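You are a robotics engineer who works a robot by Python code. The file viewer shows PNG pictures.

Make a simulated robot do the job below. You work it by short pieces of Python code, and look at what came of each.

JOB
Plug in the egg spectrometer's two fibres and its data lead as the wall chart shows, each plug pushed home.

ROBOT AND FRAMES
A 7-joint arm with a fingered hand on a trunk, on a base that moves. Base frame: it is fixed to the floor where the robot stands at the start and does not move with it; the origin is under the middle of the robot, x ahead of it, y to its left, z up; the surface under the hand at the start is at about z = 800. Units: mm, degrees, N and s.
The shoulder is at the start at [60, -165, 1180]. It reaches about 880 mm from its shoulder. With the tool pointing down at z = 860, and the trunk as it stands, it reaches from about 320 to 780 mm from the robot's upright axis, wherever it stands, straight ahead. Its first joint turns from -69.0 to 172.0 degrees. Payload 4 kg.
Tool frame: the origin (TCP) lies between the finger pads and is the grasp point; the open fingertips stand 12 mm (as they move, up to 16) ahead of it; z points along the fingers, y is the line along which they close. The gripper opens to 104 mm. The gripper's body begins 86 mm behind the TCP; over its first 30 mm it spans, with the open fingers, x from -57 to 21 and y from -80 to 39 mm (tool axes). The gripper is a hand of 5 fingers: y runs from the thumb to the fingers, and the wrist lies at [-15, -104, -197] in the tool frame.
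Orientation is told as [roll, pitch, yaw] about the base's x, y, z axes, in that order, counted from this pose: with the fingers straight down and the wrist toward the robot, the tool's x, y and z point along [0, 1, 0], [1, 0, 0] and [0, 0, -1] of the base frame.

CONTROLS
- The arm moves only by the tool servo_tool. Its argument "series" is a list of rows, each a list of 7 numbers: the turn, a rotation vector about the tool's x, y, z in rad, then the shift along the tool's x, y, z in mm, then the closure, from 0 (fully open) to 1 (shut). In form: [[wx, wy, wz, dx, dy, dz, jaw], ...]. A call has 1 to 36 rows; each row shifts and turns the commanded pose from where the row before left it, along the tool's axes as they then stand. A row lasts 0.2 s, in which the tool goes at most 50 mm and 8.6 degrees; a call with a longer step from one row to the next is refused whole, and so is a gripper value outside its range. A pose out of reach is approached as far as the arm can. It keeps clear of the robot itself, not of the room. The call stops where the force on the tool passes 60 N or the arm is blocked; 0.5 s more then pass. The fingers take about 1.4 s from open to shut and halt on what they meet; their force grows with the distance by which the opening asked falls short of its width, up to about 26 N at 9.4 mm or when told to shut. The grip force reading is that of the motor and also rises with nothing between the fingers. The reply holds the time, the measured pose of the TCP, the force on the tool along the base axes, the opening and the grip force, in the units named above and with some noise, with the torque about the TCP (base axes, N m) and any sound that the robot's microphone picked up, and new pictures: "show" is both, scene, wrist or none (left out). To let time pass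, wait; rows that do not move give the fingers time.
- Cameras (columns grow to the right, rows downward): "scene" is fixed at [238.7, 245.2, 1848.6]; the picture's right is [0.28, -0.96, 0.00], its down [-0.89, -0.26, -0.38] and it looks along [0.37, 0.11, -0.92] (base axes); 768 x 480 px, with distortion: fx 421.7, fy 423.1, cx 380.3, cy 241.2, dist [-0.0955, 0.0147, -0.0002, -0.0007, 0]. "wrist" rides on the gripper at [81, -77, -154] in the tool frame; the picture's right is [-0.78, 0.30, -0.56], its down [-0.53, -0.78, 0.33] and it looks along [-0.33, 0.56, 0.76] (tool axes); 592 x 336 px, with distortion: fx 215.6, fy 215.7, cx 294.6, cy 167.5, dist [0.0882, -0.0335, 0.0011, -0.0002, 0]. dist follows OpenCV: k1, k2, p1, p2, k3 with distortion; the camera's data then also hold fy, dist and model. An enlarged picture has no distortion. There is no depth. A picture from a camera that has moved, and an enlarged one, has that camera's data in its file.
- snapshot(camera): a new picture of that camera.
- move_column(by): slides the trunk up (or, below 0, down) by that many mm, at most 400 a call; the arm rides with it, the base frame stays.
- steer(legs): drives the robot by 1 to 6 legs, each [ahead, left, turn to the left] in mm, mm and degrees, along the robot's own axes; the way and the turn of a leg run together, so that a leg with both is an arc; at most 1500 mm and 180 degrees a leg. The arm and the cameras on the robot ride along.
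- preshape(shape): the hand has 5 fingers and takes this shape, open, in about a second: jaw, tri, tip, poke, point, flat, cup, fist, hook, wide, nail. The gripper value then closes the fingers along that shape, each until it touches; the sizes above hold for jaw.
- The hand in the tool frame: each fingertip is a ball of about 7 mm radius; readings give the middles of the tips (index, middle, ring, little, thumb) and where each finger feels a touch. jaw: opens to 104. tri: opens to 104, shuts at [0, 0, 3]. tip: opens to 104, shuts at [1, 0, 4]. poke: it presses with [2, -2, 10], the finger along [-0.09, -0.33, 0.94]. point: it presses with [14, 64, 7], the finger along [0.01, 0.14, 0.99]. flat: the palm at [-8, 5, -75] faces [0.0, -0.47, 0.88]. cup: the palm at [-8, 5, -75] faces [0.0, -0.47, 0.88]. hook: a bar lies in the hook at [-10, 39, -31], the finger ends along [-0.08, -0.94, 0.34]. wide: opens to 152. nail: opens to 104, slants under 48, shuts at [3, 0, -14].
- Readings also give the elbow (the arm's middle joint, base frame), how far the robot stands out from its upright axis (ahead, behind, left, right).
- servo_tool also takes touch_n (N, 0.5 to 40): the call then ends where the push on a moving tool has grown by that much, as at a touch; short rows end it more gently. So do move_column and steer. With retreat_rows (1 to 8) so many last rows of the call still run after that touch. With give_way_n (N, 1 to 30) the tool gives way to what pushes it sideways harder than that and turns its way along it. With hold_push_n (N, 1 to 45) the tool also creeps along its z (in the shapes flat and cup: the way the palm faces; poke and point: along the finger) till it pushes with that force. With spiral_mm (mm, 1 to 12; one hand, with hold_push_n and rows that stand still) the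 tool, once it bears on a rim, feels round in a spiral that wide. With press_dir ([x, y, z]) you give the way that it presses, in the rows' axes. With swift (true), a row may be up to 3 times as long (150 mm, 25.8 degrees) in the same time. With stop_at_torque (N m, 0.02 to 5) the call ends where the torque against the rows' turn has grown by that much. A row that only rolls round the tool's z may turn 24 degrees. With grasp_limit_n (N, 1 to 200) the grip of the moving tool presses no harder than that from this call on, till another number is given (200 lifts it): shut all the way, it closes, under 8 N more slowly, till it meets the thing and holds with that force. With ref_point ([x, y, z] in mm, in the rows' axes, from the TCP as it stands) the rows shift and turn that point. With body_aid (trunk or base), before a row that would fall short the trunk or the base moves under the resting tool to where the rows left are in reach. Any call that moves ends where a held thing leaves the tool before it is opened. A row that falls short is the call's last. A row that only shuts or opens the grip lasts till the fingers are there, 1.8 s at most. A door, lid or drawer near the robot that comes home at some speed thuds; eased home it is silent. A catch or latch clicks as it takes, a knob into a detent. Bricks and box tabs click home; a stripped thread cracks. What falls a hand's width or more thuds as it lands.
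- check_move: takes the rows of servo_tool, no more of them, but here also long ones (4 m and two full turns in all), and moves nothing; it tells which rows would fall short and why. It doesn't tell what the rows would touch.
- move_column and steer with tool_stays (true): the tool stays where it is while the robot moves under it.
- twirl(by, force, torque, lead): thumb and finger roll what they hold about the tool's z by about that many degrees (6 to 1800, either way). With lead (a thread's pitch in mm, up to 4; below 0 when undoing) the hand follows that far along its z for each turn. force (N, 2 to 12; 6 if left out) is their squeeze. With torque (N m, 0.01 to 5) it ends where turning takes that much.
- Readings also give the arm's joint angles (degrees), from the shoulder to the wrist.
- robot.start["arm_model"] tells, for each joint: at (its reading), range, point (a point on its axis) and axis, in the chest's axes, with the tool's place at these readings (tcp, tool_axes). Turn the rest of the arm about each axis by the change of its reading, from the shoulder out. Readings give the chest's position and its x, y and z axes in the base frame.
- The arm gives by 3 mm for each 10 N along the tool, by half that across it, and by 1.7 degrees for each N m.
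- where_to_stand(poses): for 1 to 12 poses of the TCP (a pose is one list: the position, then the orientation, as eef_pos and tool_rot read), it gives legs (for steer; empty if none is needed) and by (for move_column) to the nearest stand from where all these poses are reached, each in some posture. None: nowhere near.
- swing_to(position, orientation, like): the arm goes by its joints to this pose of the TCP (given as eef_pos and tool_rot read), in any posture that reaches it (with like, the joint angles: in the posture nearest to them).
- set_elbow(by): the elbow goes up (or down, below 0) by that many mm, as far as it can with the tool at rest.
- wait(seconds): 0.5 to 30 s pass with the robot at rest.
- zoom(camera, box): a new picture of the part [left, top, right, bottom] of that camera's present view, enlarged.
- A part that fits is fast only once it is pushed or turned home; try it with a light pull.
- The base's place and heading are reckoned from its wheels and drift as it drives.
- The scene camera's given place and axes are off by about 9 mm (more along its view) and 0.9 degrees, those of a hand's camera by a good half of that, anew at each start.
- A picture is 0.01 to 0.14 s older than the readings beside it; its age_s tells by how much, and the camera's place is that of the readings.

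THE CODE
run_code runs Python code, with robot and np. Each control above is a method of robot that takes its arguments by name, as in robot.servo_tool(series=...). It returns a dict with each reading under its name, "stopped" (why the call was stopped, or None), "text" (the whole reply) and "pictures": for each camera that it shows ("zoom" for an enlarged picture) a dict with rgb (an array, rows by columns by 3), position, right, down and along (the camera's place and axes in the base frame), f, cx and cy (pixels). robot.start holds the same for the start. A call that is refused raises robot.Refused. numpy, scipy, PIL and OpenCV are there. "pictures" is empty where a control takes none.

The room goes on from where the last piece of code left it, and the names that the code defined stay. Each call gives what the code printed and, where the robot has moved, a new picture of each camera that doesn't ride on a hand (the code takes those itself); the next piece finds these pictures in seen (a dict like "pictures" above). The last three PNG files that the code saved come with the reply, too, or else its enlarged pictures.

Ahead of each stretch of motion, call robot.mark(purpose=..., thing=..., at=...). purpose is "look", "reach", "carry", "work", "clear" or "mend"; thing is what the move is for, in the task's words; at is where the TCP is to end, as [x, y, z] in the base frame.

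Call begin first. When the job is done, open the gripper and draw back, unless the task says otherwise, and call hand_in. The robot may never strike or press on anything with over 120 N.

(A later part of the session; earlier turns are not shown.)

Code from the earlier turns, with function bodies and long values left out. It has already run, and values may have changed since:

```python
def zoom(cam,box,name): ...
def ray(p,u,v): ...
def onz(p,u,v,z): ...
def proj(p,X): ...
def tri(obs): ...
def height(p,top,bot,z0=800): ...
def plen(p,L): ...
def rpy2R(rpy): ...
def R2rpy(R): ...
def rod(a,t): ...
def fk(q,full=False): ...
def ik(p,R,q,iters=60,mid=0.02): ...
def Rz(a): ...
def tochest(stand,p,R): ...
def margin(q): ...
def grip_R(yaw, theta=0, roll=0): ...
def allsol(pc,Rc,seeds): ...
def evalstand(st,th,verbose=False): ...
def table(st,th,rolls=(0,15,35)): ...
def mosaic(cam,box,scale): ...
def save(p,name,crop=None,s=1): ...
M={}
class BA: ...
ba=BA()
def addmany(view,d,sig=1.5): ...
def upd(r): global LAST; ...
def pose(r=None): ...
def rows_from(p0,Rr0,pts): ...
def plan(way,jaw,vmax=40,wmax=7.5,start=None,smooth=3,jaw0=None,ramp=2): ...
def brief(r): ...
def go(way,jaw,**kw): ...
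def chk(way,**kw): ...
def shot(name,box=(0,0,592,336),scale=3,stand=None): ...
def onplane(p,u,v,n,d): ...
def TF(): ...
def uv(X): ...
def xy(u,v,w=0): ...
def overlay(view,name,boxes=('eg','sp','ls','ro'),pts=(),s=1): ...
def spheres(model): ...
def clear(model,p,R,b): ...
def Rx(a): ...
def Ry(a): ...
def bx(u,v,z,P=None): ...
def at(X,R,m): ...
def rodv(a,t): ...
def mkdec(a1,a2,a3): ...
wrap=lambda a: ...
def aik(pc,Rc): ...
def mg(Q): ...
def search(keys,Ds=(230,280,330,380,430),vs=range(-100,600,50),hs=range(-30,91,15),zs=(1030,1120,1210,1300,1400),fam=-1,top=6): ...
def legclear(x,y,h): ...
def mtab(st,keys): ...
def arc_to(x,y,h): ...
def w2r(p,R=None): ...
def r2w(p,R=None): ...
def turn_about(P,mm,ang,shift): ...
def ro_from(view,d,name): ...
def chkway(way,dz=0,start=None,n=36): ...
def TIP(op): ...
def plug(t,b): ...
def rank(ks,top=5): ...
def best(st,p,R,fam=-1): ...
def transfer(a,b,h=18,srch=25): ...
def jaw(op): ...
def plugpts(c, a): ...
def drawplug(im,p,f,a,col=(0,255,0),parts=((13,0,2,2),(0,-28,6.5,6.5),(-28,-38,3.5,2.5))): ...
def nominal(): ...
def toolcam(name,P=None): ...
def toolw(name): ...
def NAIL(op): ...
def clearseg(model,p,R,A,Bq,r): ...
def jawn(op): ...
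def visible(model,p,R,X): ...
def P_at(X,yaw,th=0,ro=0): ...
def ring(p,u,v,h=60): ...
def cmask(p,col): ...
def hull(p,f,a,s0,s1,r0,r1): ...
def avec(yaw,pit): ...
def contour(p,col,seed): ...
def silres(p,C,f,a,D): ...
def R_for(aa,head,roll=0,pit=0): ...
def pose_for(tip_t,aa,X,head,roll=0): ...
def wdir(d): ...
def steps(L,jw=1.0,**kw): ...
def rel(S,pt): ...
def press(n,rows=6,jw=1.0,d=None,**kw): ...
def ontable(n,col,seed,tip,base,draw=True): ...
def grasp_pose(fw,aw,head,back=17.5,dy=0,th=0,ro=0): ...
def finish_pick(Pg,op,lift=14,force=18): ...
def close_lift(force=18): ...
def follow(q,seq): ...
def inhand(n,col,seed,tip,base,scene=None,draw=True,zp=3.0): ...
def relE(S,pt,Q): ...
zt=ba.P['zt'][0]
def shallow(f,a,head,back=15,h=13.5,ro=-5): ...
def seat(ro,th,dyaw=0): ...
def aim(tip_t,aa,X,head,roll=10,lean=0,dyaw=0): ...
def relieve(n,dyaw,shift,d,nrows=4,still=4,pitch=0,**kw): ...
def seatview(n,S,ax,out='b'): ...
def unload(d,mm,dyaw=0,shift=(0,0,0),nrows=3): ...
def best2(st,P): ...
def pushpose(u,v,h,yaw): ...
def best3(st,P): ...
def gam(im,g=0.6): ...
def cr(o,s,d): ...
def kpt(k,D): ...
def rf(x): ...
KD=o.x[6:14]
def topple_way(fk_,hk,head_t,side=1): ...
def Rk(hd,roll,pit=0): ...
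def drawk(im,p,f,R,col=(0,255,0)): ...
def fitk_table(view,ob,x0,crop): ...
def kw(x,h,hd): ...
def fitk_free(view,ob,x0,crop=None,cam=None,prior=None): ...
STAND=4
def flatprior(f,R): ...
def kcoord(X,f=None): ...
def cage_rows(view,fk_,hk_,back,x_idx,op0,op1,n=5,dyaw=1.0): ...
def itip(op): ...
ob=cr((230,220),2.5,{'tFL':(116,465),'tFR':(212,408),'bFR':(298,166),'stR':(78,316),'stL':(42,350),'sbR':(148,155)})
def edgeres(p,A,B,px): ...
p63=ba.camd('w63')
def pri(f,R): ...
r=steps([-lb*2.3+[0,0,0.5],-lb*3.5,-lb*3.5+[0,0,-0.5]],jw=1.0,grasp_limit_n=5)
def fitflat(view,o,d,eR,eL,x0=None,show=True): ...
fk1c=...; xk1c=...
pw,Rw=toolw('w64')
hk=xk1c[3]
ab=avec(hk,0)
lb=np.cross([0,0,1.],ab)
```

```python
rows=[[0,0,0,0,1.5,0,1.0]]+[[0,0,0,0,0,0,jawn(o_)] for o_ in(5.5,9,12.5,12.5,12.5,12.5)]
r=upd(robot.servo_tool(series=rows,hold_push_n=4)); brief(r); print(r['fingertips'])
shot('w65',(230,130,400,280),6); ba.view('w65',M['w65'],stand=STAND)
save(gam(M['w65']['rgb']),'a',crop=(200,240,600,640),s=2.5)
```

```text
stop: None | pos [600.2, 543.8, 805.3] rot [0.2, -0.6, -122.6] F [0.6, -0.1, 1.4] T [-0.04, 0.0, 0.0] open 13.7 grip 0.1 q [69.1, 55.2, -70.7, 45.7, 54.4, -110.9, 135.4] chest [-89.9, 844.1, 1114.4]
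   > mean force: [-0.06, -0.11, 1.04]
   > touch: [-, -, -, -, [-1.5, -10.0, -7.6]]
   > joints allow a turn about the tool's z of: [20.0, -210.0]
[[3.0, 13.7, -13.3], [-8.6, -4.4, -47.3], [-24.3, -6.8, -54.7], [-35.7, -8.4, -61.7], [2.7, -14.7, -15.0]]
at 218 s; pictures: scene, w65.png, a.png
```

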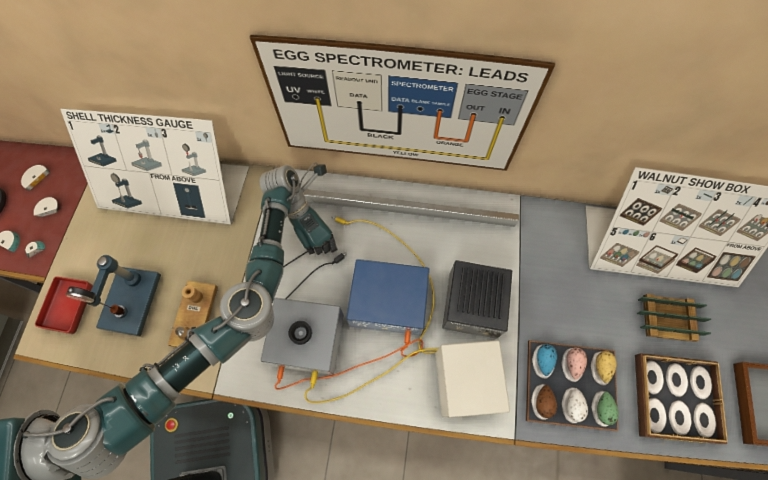

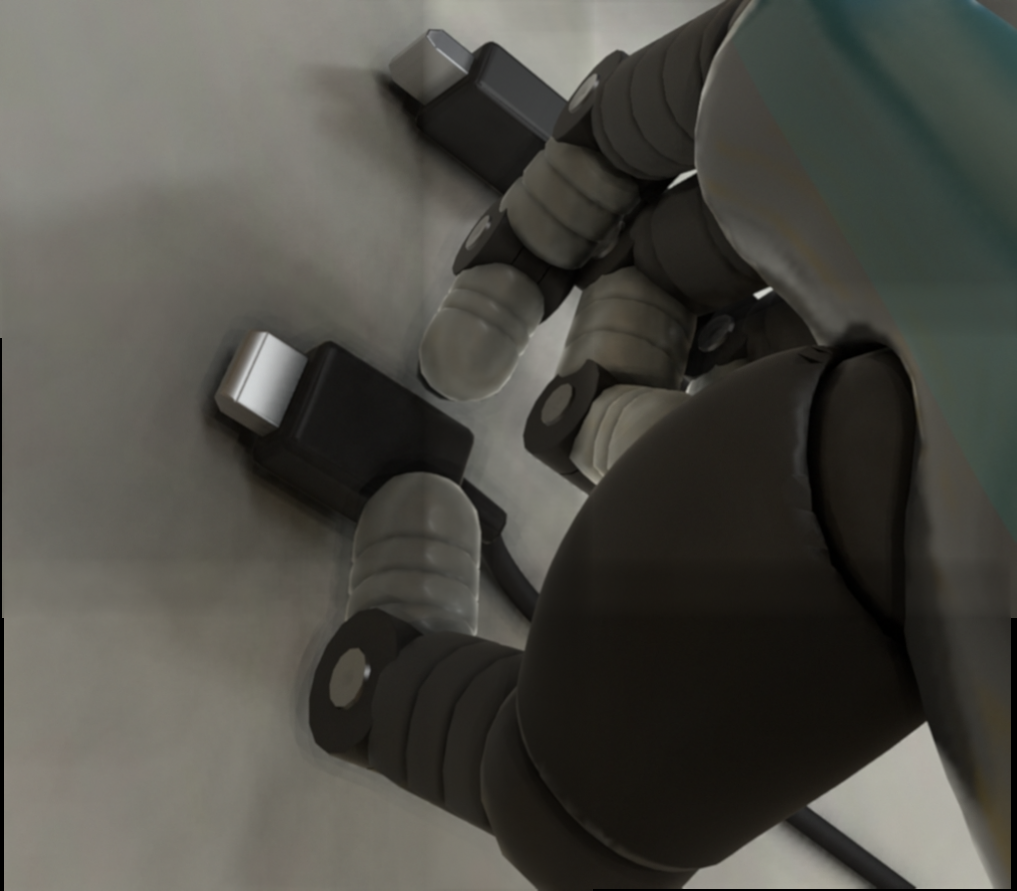

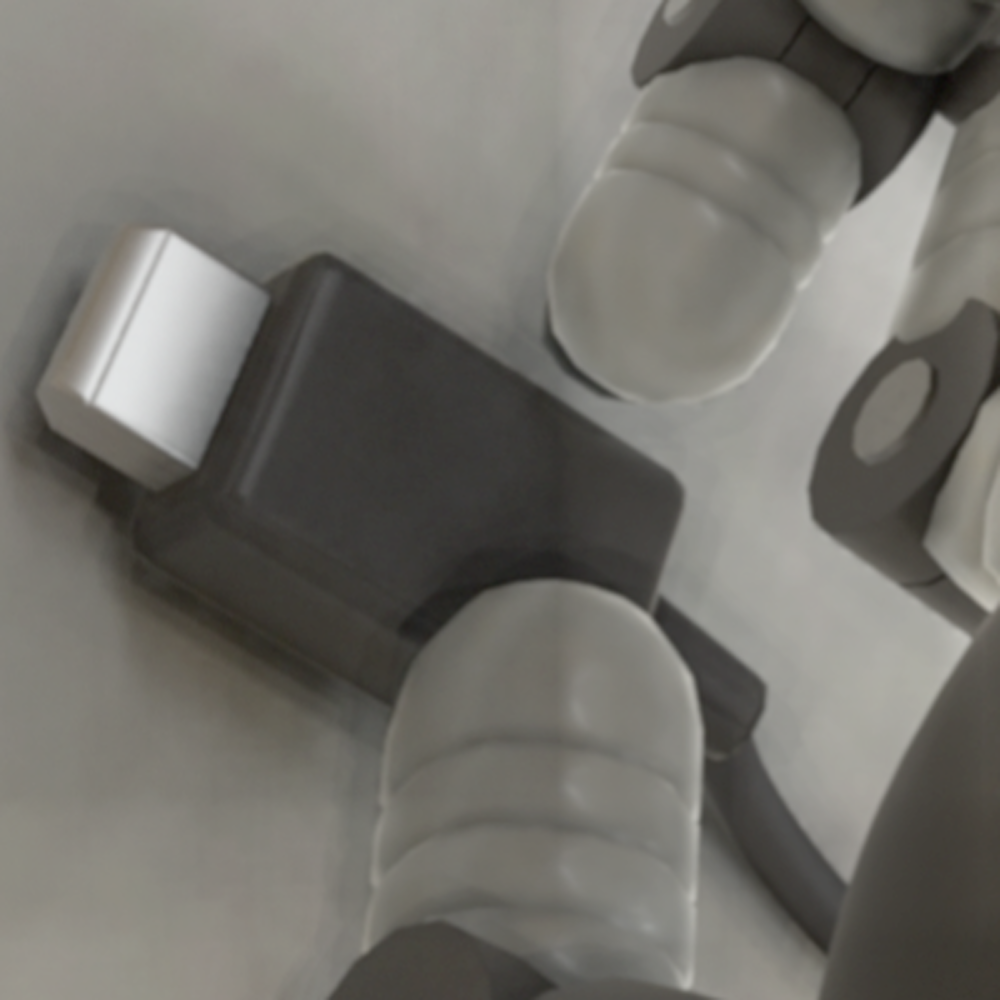

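```python
fk1c,Rk1c,xk1c=fitflat('w65',(200,240),{'tFL':(126,545),'tFR':(226,495),'bFR':(325,246),'bBR':(690,482),'stR':(92,401),'stL':(50,425),'sbR':(166,230)},(500,358),(390,705))
pw,Rw=toolw('w65'); hk=xk1c[3]; ab=avec(hk,0); lb=np.cross([0,0,1.],ab)
tc=toolcam('w65'); iv=onz(tc,200+677/2.5,240+277/2.5,-14.2); tv=onz(tc,200+542/2.5,240+738/2.5,-15.0)
print(iv,tv,'index',kcoord(pw+Rw@iv),'thumb',kcoord(pw+Rw@tv))
print('index nail',kcoord(onz(ba.camd('w65'),200+570/2.5,240+375/2.5,zt+10.8)))
```

```text
[618.63 529.99 807.27 -34.56 -86.6    1.01] sd [0.23 0.09 0.35 0.28 0.71 0.54] rms 1.55
[  4.5   12.27 -14.2 ] [  4.24 -16.24 -15.  ] index [17.6 -6.6 18.4] thumb [18.6 21.9 18.8]
index nail [17.2 -2.  10.8]
at 218 s; pictures: fk.png
```

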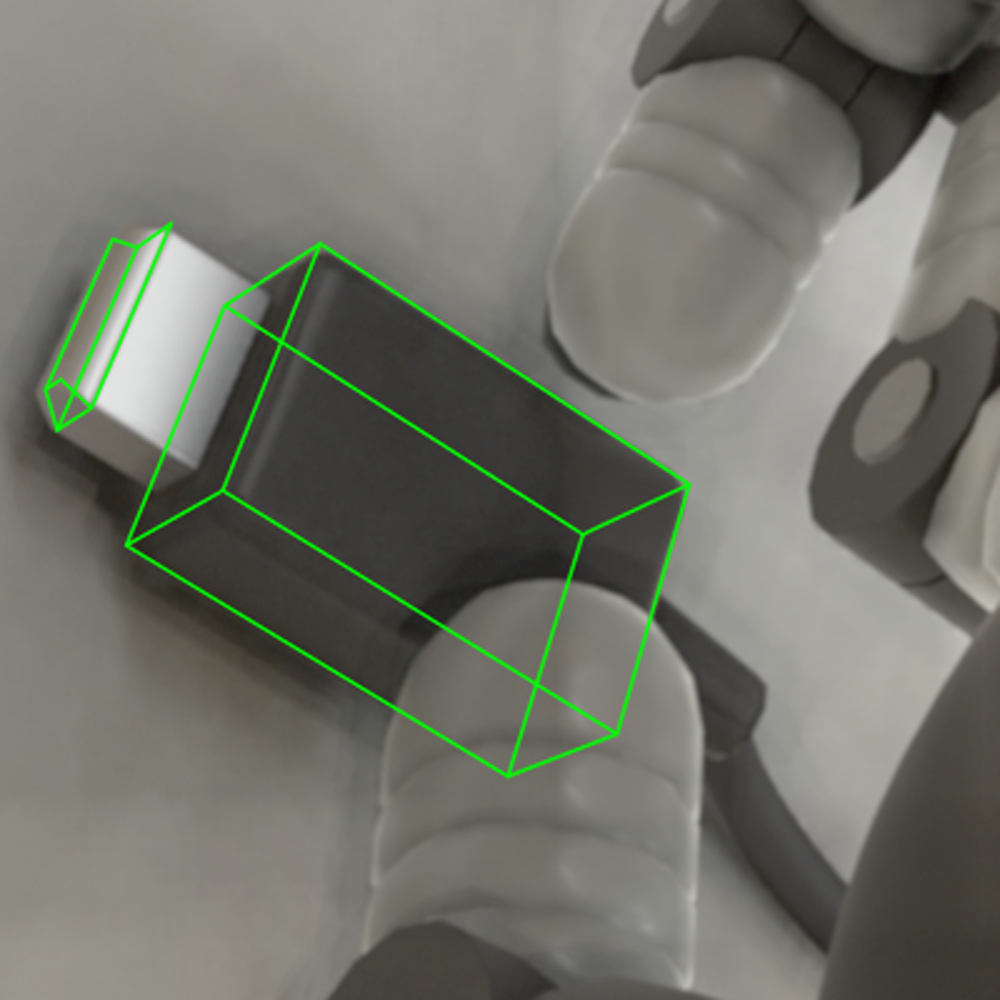

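```python
rows=[[0,0,0,0,-0.7,1.5,jawn(12.5)],[0,0,0,0,-0.8,1.8,jawn(12.5)],[0,0,0,0,0,1.7,jawn(12.5)]]
r=upd(robot.servo_tool(series=rows,touch_n=7)); brief(r); print(r['fingertips'])
shot('w66',(230,130,400,280),6); ba.view('w66',M['w66'],stand=STAND)
save(gam(M['w66']['rgb']),'a',crop=(200,240,600,640),s=2.5)
```

```text
stop: None | pos [602.8, 546.2, 803.0] rot [0.1, -0.5, -122.6] F [-0.4, 0.4, 7.5] T [0.03, -0.03, 0.04] open 14.2 grip 0.0 q [69.1, 54.5, -70.6, 44.4, 54.1, -110.4, 135.0] chest [-92.7, 843.8, 1113.9]
   > touch: [[0.2, 9.3, -7.8], -, -, -, [-2.7, -7.8, -9.6]]
   > joints allow a turn about the tool's z of: [20.0, -210.0]
[[3.1, 14.7, -12.8], [-8.6, -4.4, -47.3], [-24.3, -6.8, -54.7], [-35.7, -8.4, -61.7], [2.3, -12.8, -17.6]]
at 219 s; pictures: scene, w66.png, a.png
```

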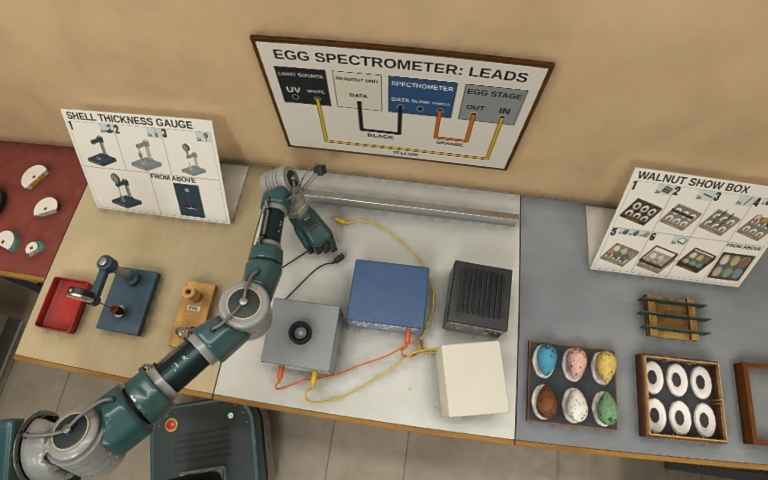

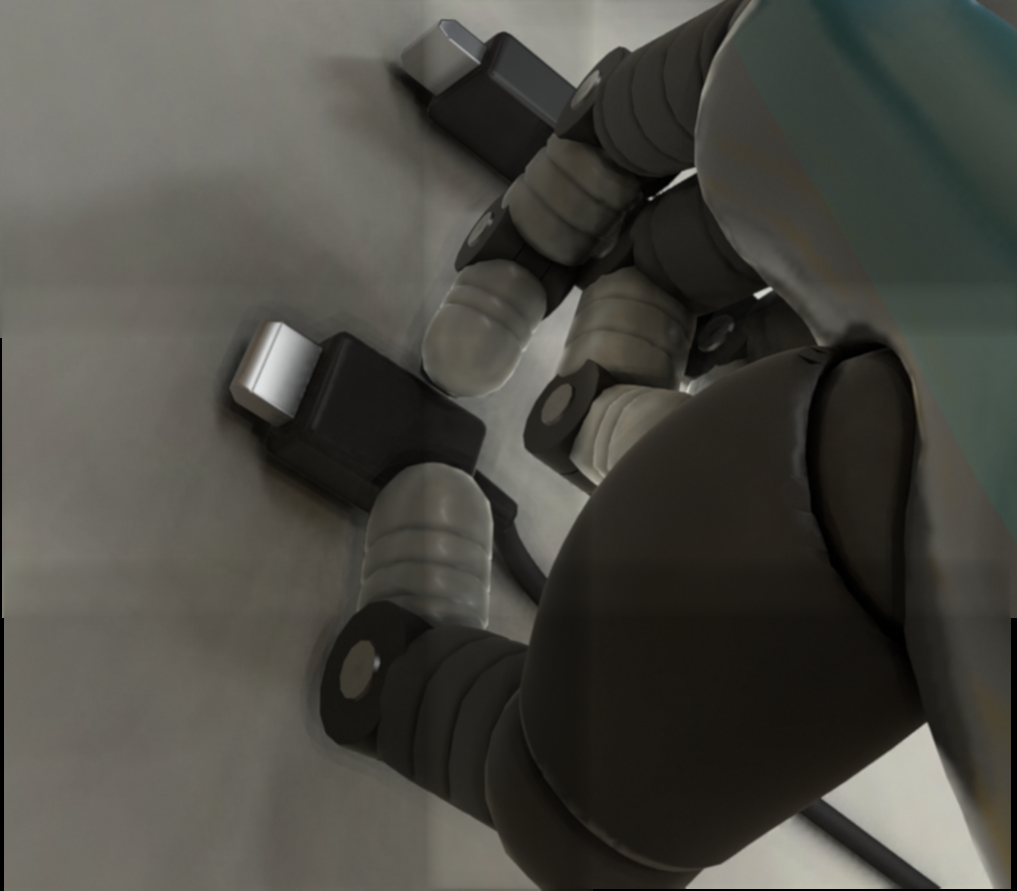

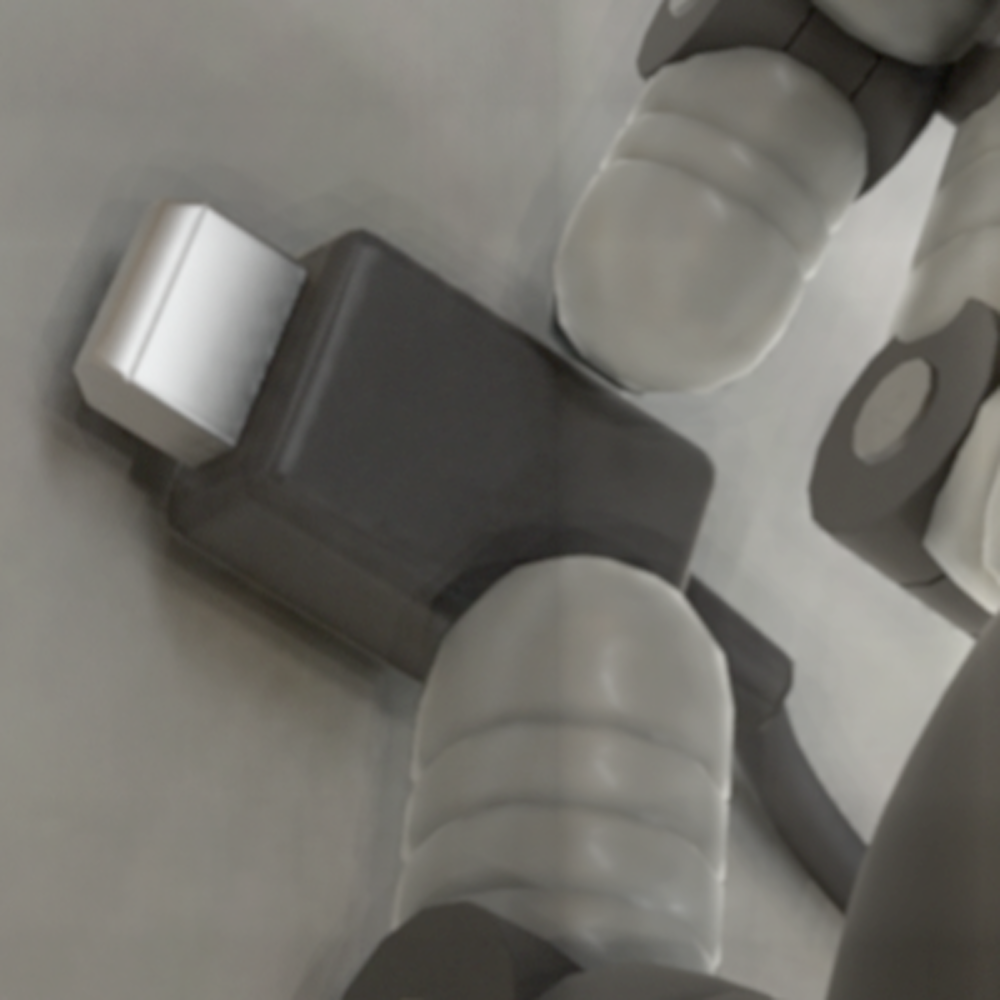

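```python
j=jawn(17.3)
rows=[[0,0,0,0,0,1.0,j],[0,0,0,0,0,3.0,j],[0,0,0,0,0,2.5,j]]
r=upd(robot.servo_tool(series=rows,touch_n=8)); brief(r); print(r['fingertips'])
shot('w67',(230,130,400,280),6); ba.view('w67',M['w67'],stand=STAND)
save(gam(M['w67']['rgb']),'a',crop=(200,240,600,640),s=2.5)
```

```text
stop: None | pos [603.0, 547.2, 792.8] rot [0.2, -0.6, -122.7] F [0.9, 0.5, 1.4] T [0.02, -0.02, -0.01] open 18.4 grip 0.0 q [68.2, 54.1, -70.6, 43.9, 54.2, -109.5, 135.2] chest [-91.5, 844.2, 1116.2]
   > touch: [[5.9, 11.1, -8.4], -, -, -, [3.5, -15.9, -8.9]]
   > joints allow a turn about the tool's z of: [10.0, -210.0]
[[2.5, 16.2, -15.0], [-8.6, -4.4, -47.3], [-24.3, -6.8, -54.7], [-35.7, -8.4, -61.7], [2.7, -17.6, -14.9]]
at 220 s; pictures: scene, w67.png, a.png
```

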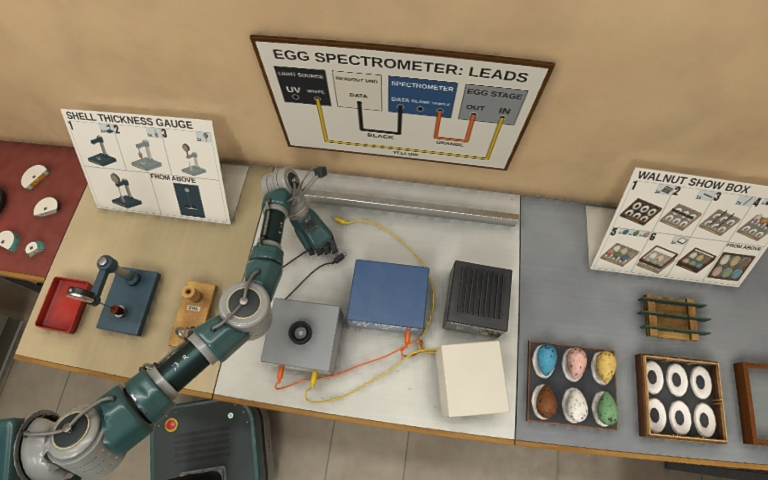

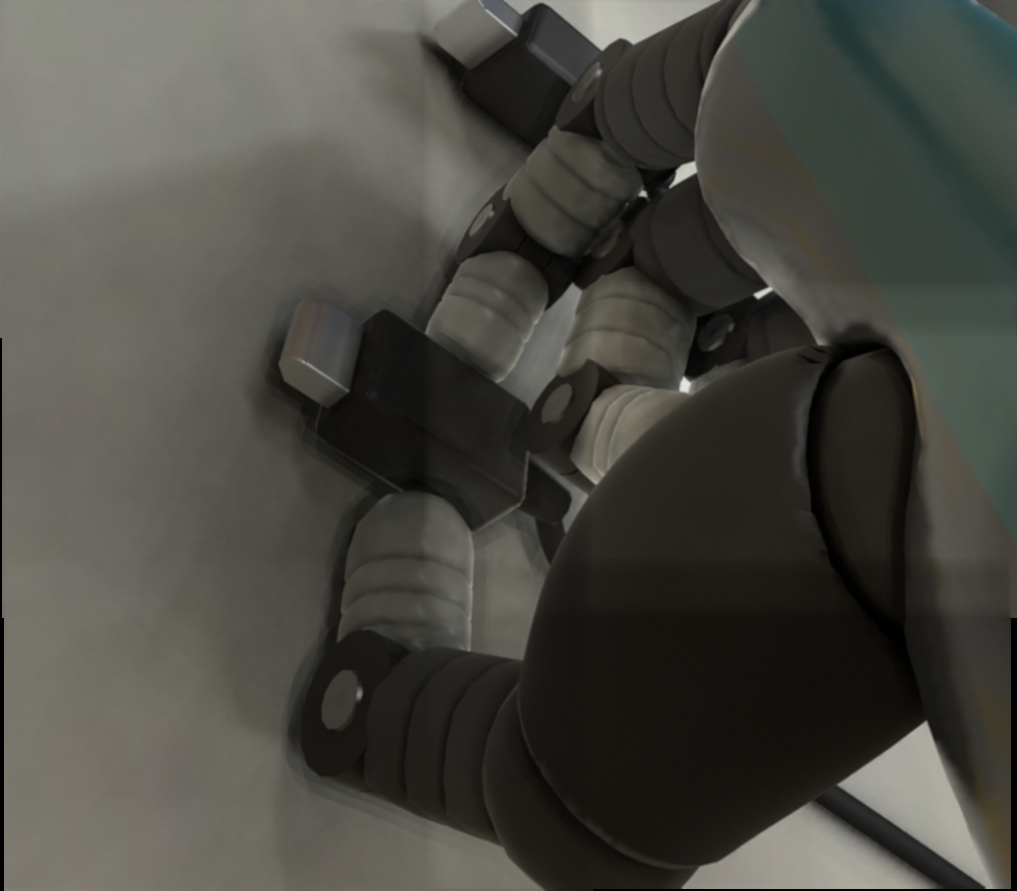

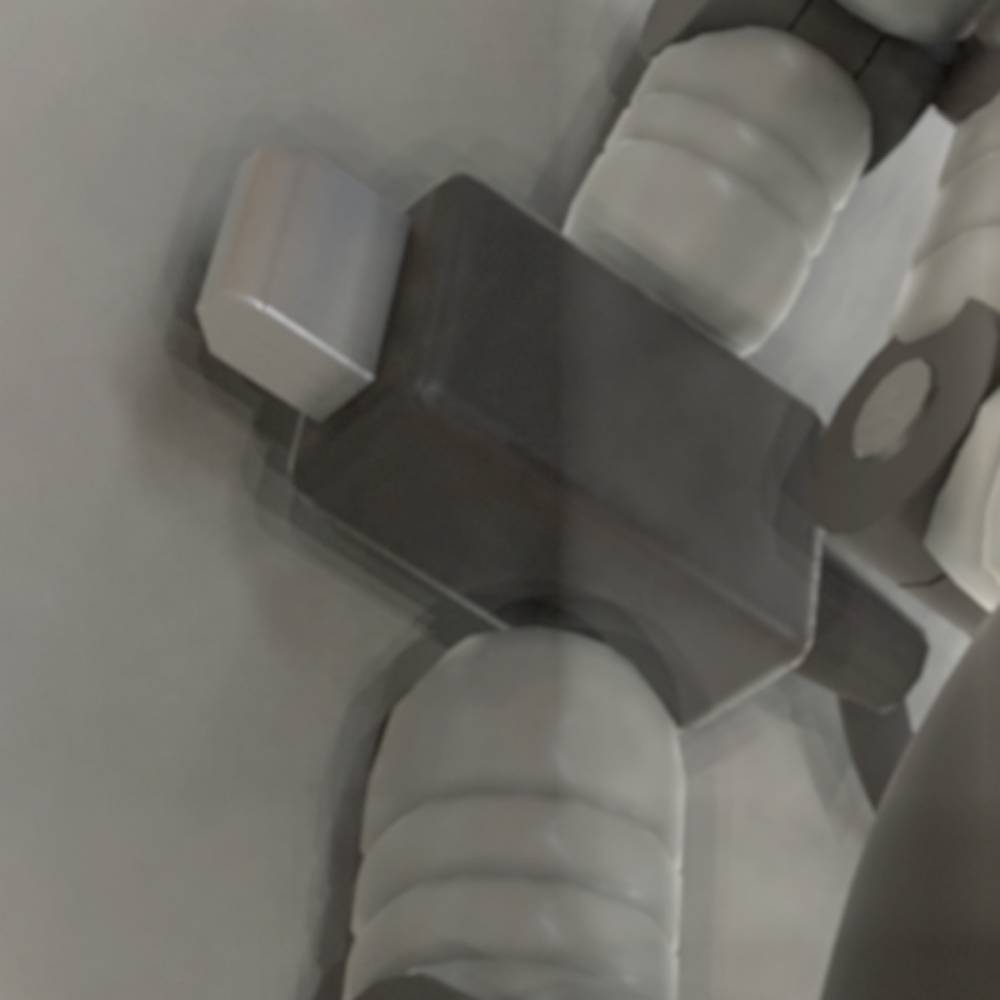

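```python
ob=cr((200,240),2.5,{'tFL':(288,482),'tFR':(422,388),'bFR':(460,168),'bBR':(828,418),'tBR':(808,655),'tBL':(680,735),'stR':(257,302),'stL':(210,352),'sbR':(318,156)})
f_,R_,x_=fitk_free('w67',ob,[618,530,809,-34,-70,0],(200,240,600,640))
pw,Rw=toolw('w67'); tc=toolcam('w67'); iv=onz(tc,200+688/2.5,240+245/2.5,-14.2); tv=onz(tc,200+523/2.5,240+790/2.5,-15.0)
print(iv,tv,'in plug frame: index',R_.T@(pw+Rw@iv-f_),'thumb',R_.T@(pw+Rw@tv-f_),'h',(f_-18*R_[:,0])[2]-zt,(pw+Rw@iv)[2]-zt,(pw+Rw@tv)[2]-zt)
```

```text
[616.45 528.63 808.82 -35.06 -72.95   0.15] sd [0.4  0.13 0.56 0.25 0.48 0.43] rms 2.19
[  4.45  14.47 -14.2 ] [  4.38 -19.2  -15.  ] in plug frame: index [-15.67  -4.98 -14.39] thumb [-17.06   4.62  17.87] h 7.296534935265754 7.831708571453305 8.113082929722964
at 220 s; pictures: fk.png
```

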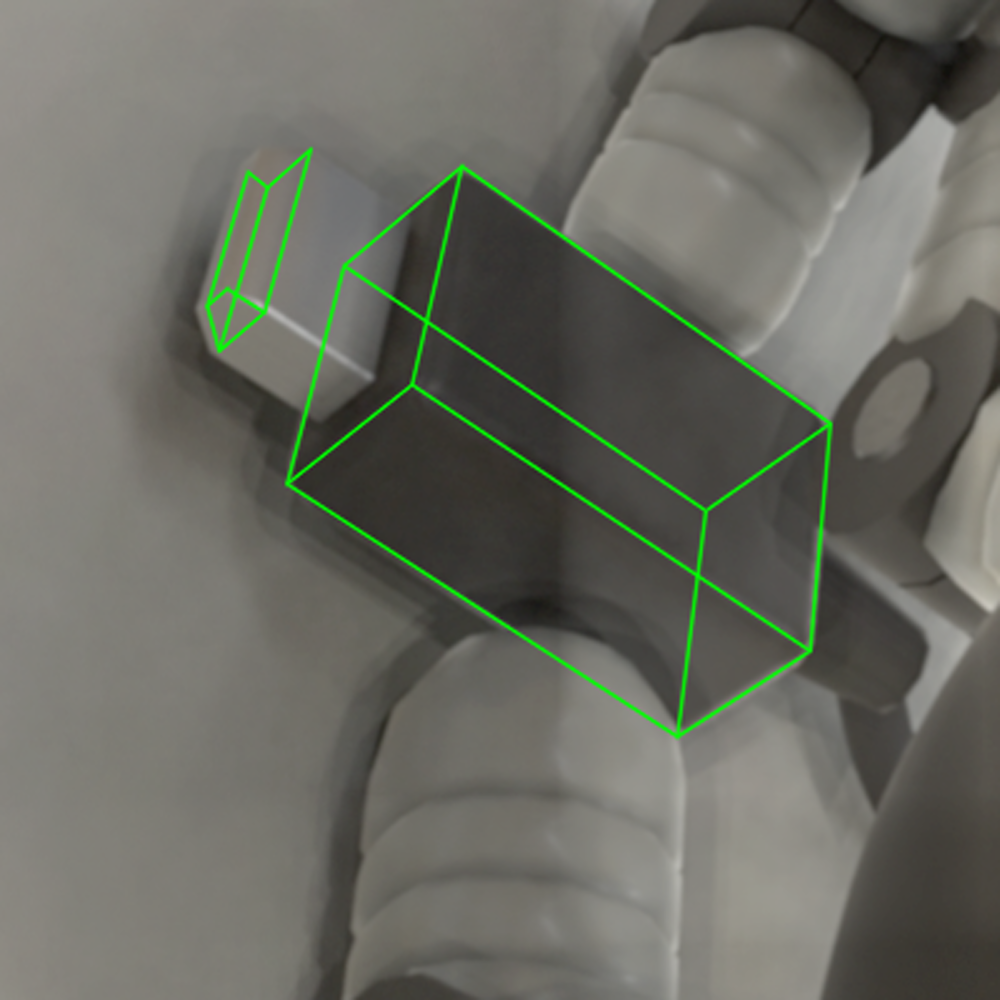

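```python
r=upd(robot.servo_tool(series=[[0,0,0,0,0,0,1.0]]*2,hold_push_n=3,grasp_limit_n=5)); brief(r); print(r['fingertips'])
shot('w68',(230,130,400,280),6); ba.view('w68',M['w68'],stand=STAND)
save(gam(M['w68']['rgb']),'a',crop=(200,240,600,640),s=2.5)
```

```text
stop: None | pos [602.7, 547.1, 792.3] rot [0.2, -0.6, -122.7] F [0.1, -1.0, 2.4] T [-0.01, 0.0, 0.03] open 14.5 grip 4.4 q [68.1, 54.1, -70.5, 44.0, 54.1, -109.5, 135.3] chest [-91.7, 844.1, 1116.3]
   > mean force: [0.15, -0.37, 3.52]
   > touch: [[3.7, 10.8, -13.1], -, -, -, [2.2, -10.7, -12.2]]
   > joints allow a turn about the tool's z of: [20.0, -130.0]
[[3.6, 14.3, -13.6], [-7.6, -3.5, -56.0], [-24.4, -6.0, -63.6], [-36.9, -7.3, -69.2], [2.8, -15.8, -15.3]]
at 222 s; pictures: scene, w68.png, a.png
```

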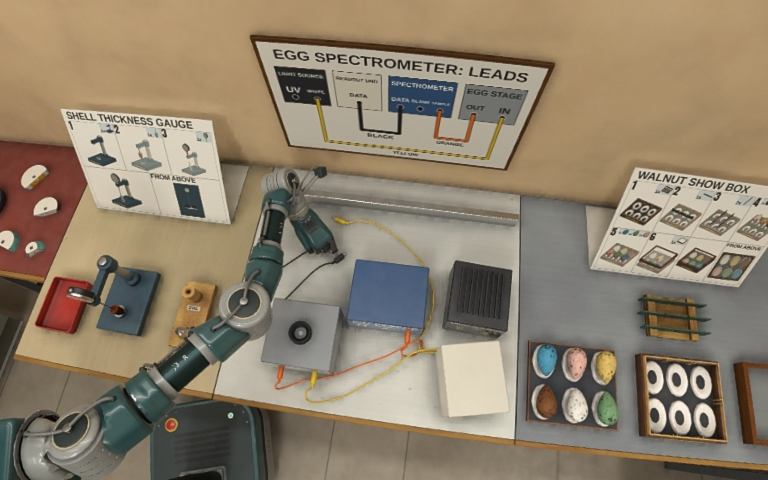

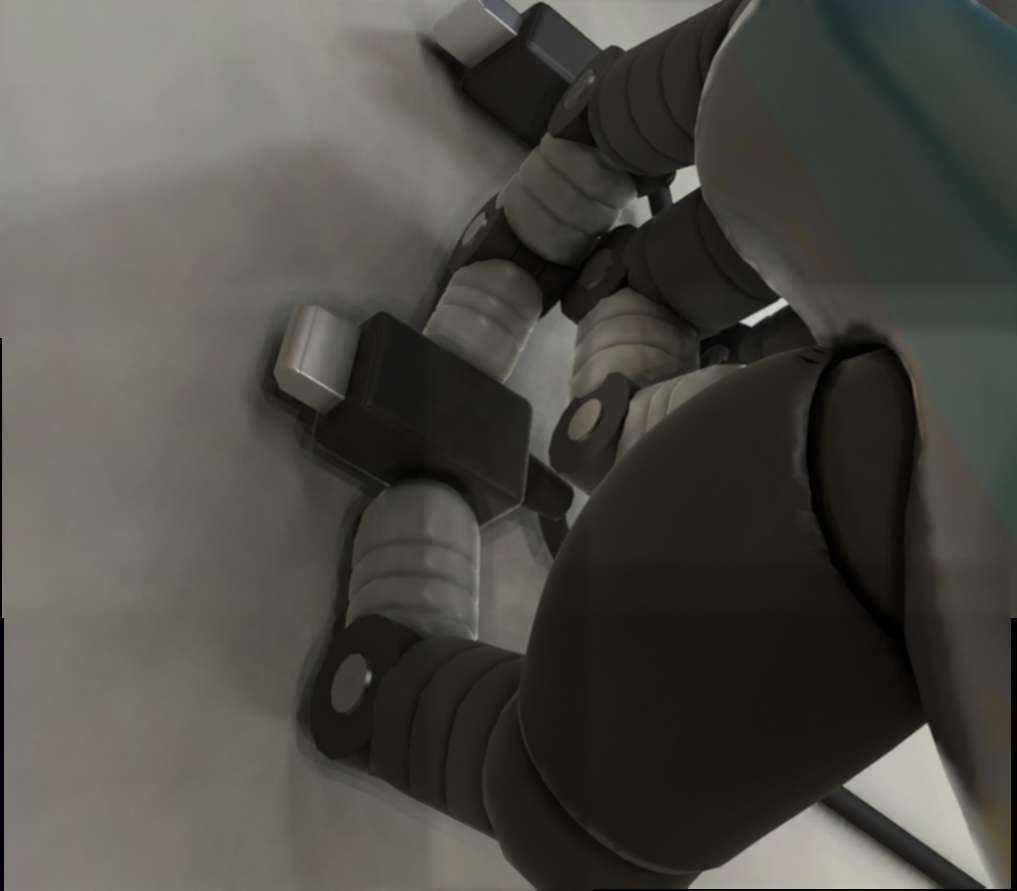

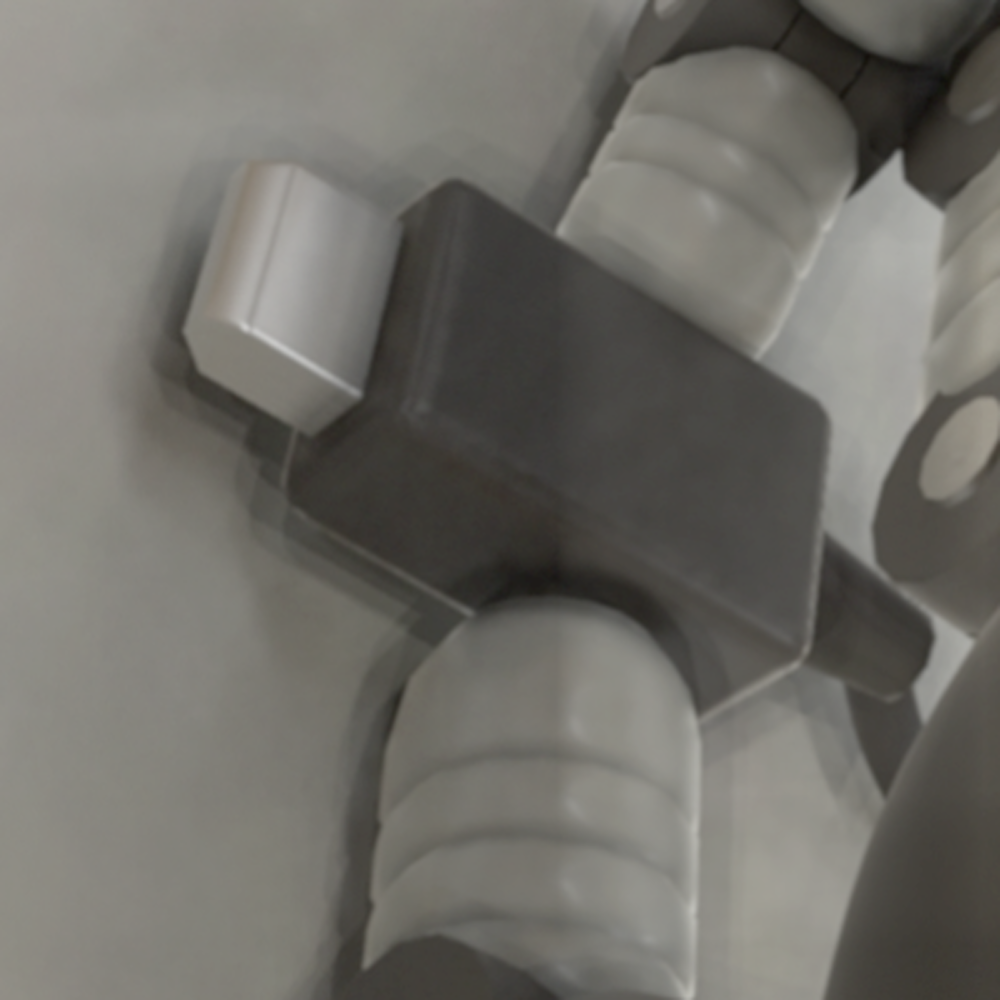

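```python
ob=cr((200,240),2.5,{'tFL':(280,497),'tFR':(412,410),'bFR':(455,173),'bBR':(835,408),'tBR':(808,657),'stR':(247,330),'stL':(196,372),'sbR':(298,166)})
f_,R_,x_=fitk_free('w68',ob,[618,530,809,-34,-75,0],(200,240,600,640))
pw,Rw=toolw('w68'); tc=toolcam('w68'); iv=onz(tc,200+675/2.5,240+268/2.5,-14.2); tv=onz(tc,200+541/2.5,240+752/2.5,-15.0)
print(iv,tv,'in plug frame: index',R_.T@(pw+Rw@iv-f_),'thumb',R_.T@(pw+Rw@tv-f_),'h',(f_-18*R_[:,0])[2]-zt,(pw+Rw@iv)[2]-zt,(pw+Rw@tv)[2]-zt)
a_,b_=KD[2]/2,KD[1]/2
def need(al,hi,ht):
    c,s=np.cos(np.radians(al)),np.sin(np.radians(al)); hc=a_*s+b_*c; xs=np.linspace(0,25,2501); out=0
    for sg,h,rr in((-1,hi,7),(1,ht,8)):
        X=sg*xs; Y=h-hc; u=X*c+Y*s; v=-X*s+Y*c; d=np.hypot(np.maximum(np.abs(u)-a_,0),np.maximum(np.abs(v)-b_,0)); out+=xs[np.argmax(d>=rr)]
    return out
for hi,ht in[(7.5,8),(9.5,10),(10.5,11),(11.5,12),(12.5,13),(13.5,14),(11.5,10),(12.5,11),(9,12),(7.5,11)]:
    print((hi,ht),[round(need(al,hi,ht),1) for al in range(0,50,5)])
```

```text
[617.75 529.47 809.74 -32.52 -76.14   0.28] sd [0.43 0.14 0.6  0.26 0.54 0.49] rms 2.07
[  4.8  12.7 -14.2] [  4.05 -16.93 -15.  ] in plug frame: index [-16.81  -2.61 -14.09] thumb [-17.4    4.18  14.76] h 8.254712728285995 7.4040767575738755 7.72502539565312
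(7.5, 8) [np.float64(31.4), np.float64(31.4), np.float64(31.8), np.float64(32.3), np.float64(33.2), np.float64(33.9), np.float64(34.3), np.float64(34.3), np.float64(34.0), np.float64(33.3)]
(9.5, 10) [np.float64(31.4), np.float64(31.4), np.float64(31.8), np.float64(32.3), np.float64(32.9), np.float64(33.7), np.float64(34.3), np.float64(34.4), np.float64(34.2), np.float64(33.7)]
(10.5, 11) [np.float64(31.4), np.float64(31.4), np.float64(31.6), np.float64(32.0), np.float64(32.6), np.float64(33.2), np.float64(33.9), np.float64(34.1), np.float64(34.0), np.float64(33.4)]
(11.5, 12) [np.float64(31.2), np.float64(31.3), np.float64(31.4), np.float64(31.7), np.float64(32.0), np.float64(32.5), np.float64(33.2), np.float64(33.5), np.float64(33.4), np.float64(32.9)]
(12.5, 13) [np.float64(30.8), np.float64(31.0), np.float64(31.0), np.float64(31.1), np.float64(31.4), np.float64(31.7), np.float64(32.1), np.float64(32.5), np.float64(32.5), np.float64(31.9)]
(13.5, 14) [np.float64(30.0), np.float64(30.4), np.float64(30.4), np.float64(30.4), np.float64(30.5), np.float64(30.7), np.float64(30.9), np.float64(31.2), np.float64(31.1), np.float64(30.7)]
(11.5, 10) [np.float64(31.3), np.float64(31.5), np.float64(31.8), np.float64(32.2), np.float64(32.8), np.float64(33.5), np.float64(33.9), np.float64(33.9), np.float64(33.5), np.float64(32.7)]
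(12.5, 11) [np.float64(31.1), np.float64(31.2), np.float64(31.4), np.float64(31.7), np.float64(32.1), np.float64(32.6), np.float64(33.2), np.float64(33.2), np.float64(32.9), np.float64(32.0)]
(9, 12) [np.float64(31.2), np.float64(31.2), np.float64(31.3), np.float64(31.6), np.float64(32.1), np.float64(32.8), np.float64(33.5), np.float64(34.1), np.float64(34.2), np.float64(33.9)]
(7.5, 11) [np.float64(31.4), np.float64(31.2), np.float64(31.2), np.float64(31.5), np.float64(32.1), np.float64(32.9), np.float64(33.8), np.float64(34.2), np.float64(34.3), np.float64(34.1)]
at 222 s; pictures: fk.png
```

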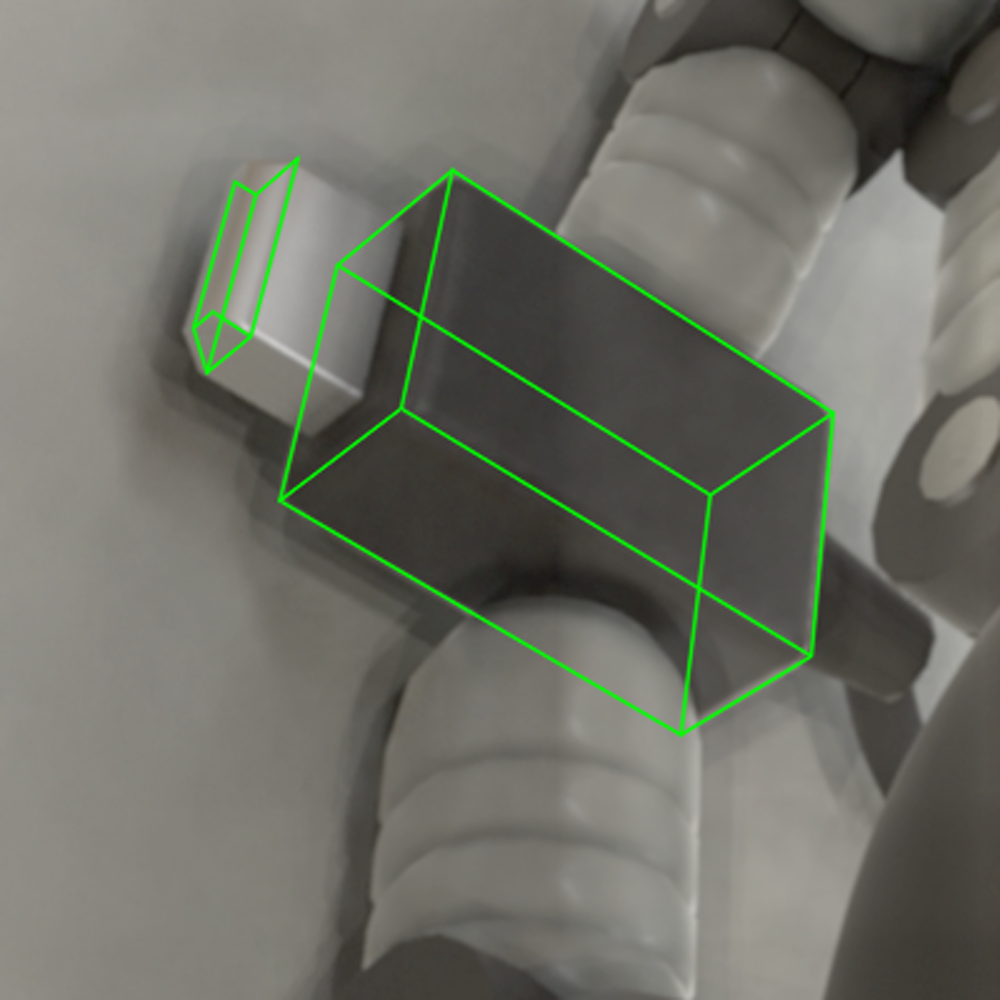

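```python
r=upd(robot.servo_tool(series=[[0,0,0,0,0,-0.8,1.0]]+[[0,0,0,0,0,0,1.0]]*3,grasp_limit_n=20)); brief(r); print(r['fingertips'])
shot('w69',(230,130,400,280),6); ba.view('w69',M['w69'],stand=STAND)
save(gam(M['w69']['rgb']),'a',crop=(200,240,600,640),s=2.5)
```

```text
stop: None | pos [602.9, 547.4, 792.3] rot [0.2, -0.6, -122.7] F [0.3, 0.3, 0.4] T [-0.02, -0.04, 0.01] open 12.4 grip 20.5 q [68.1, 54.1, -70.5, 43.9, 54.1, -109.5, 135.2] chest [-91.4, 844.1, 1116.3]
   > mean force: [-0.38, 0.06, 0.44]
   > touch: [[6.4, 9.1, -13.4], -, -, -, [3.2, -8.4, -15.1]]
   > joints allow a turn about the tool's z of: [10.0, -130.0]
[[8.2, 13.0, -14.3], [-8.1, -2.4, -57.2], [-26.6, -3.9, -64.8], [-36.8, -5.5, -70.5], [1.7, -14.6, -15.5]]
at 223 s; pictures: scene, w69.png, a.png
```

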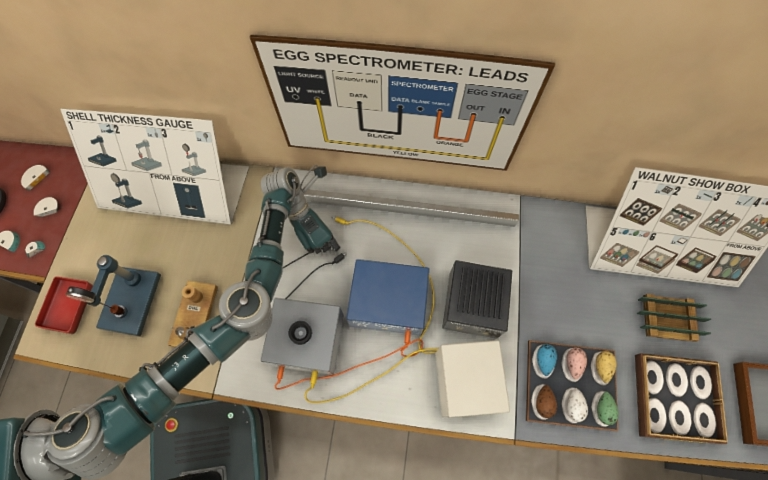

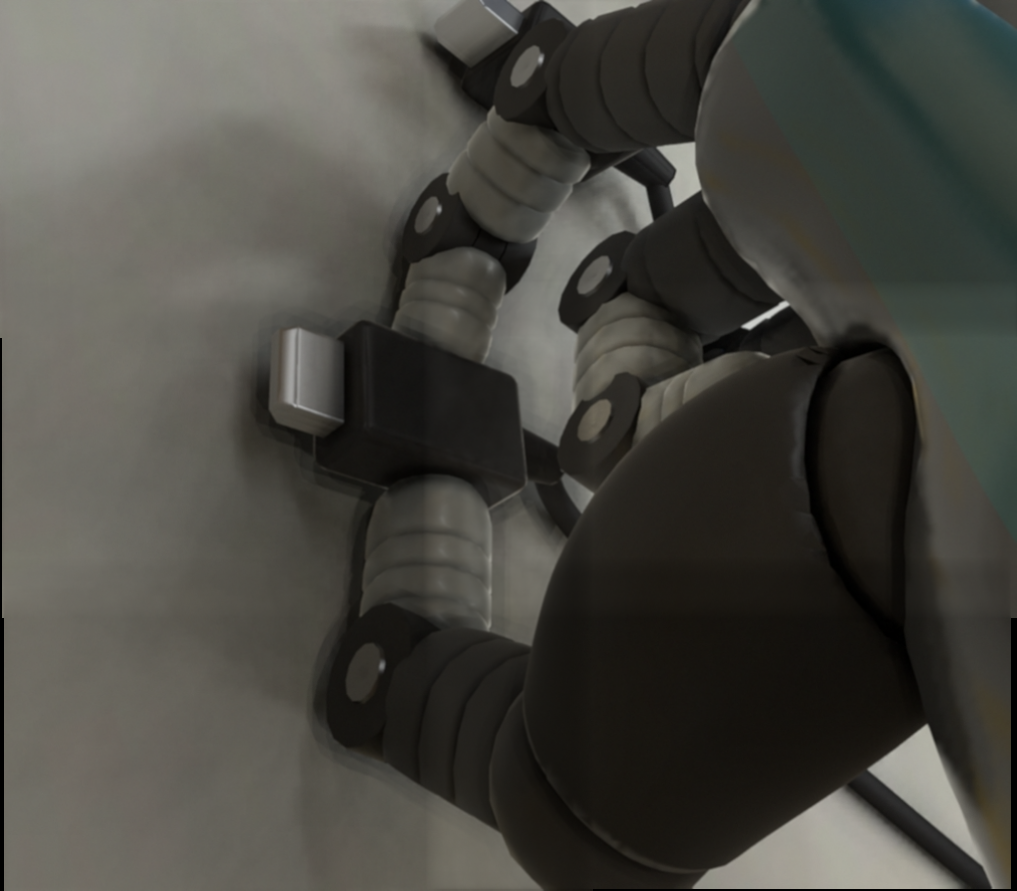

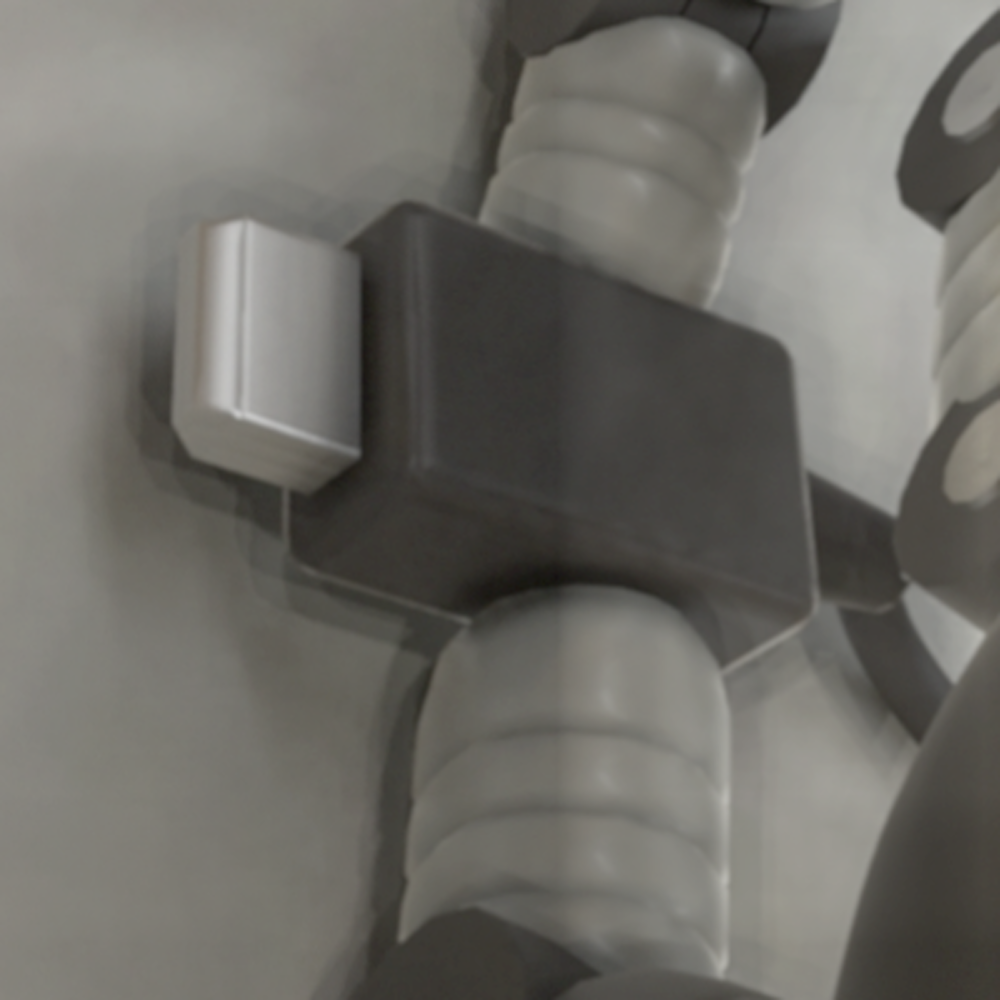

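```python
ob=cr((200,240),2.5,{'tFL':(286,565),'tFR':(415,470),'bFR':(410,195),'bBR':(792,342),'tBR':(820,612),'stR':(239,413),'stL':(192,458),'sbR':(247,219)})
f_,R_,x_=fitk_free('w69',ob,[618,530,809,-20,-75,0],(200,240,600,640))
pw,Rw=toolw('w69'); print('in tool',Rw.T@(f_-pw),(Rw.T@R_).round(2))
print('index',R_.T@(pw+Rw@np.array([8.6,11.8,-14.3])-f_),'thumb',R_.T@(pw+Rw@np.array([2.3,-15.6,-15.5])-f_),'h',(f_-18*R_[:,0])[2]-zt)
```

```text
[620.58 532.34 810.91 -19.47 -76.67  -2.61] sd [0.46 0.15 0.66 0.23 0.54 0.47] rms 2.02
in tool [ 22.36  -5.07 -16.26] [[ 0.97 -0.01 -0.24]
 [-0.23 -0.25 -0.94]
 [-0.05  0.97 -0.25]]
index [-17.35  -2.18 -13.11] thumb [-17.11   3.57  14.43] h 8.51369634823402
at 223 s; pictures: fk.png
```

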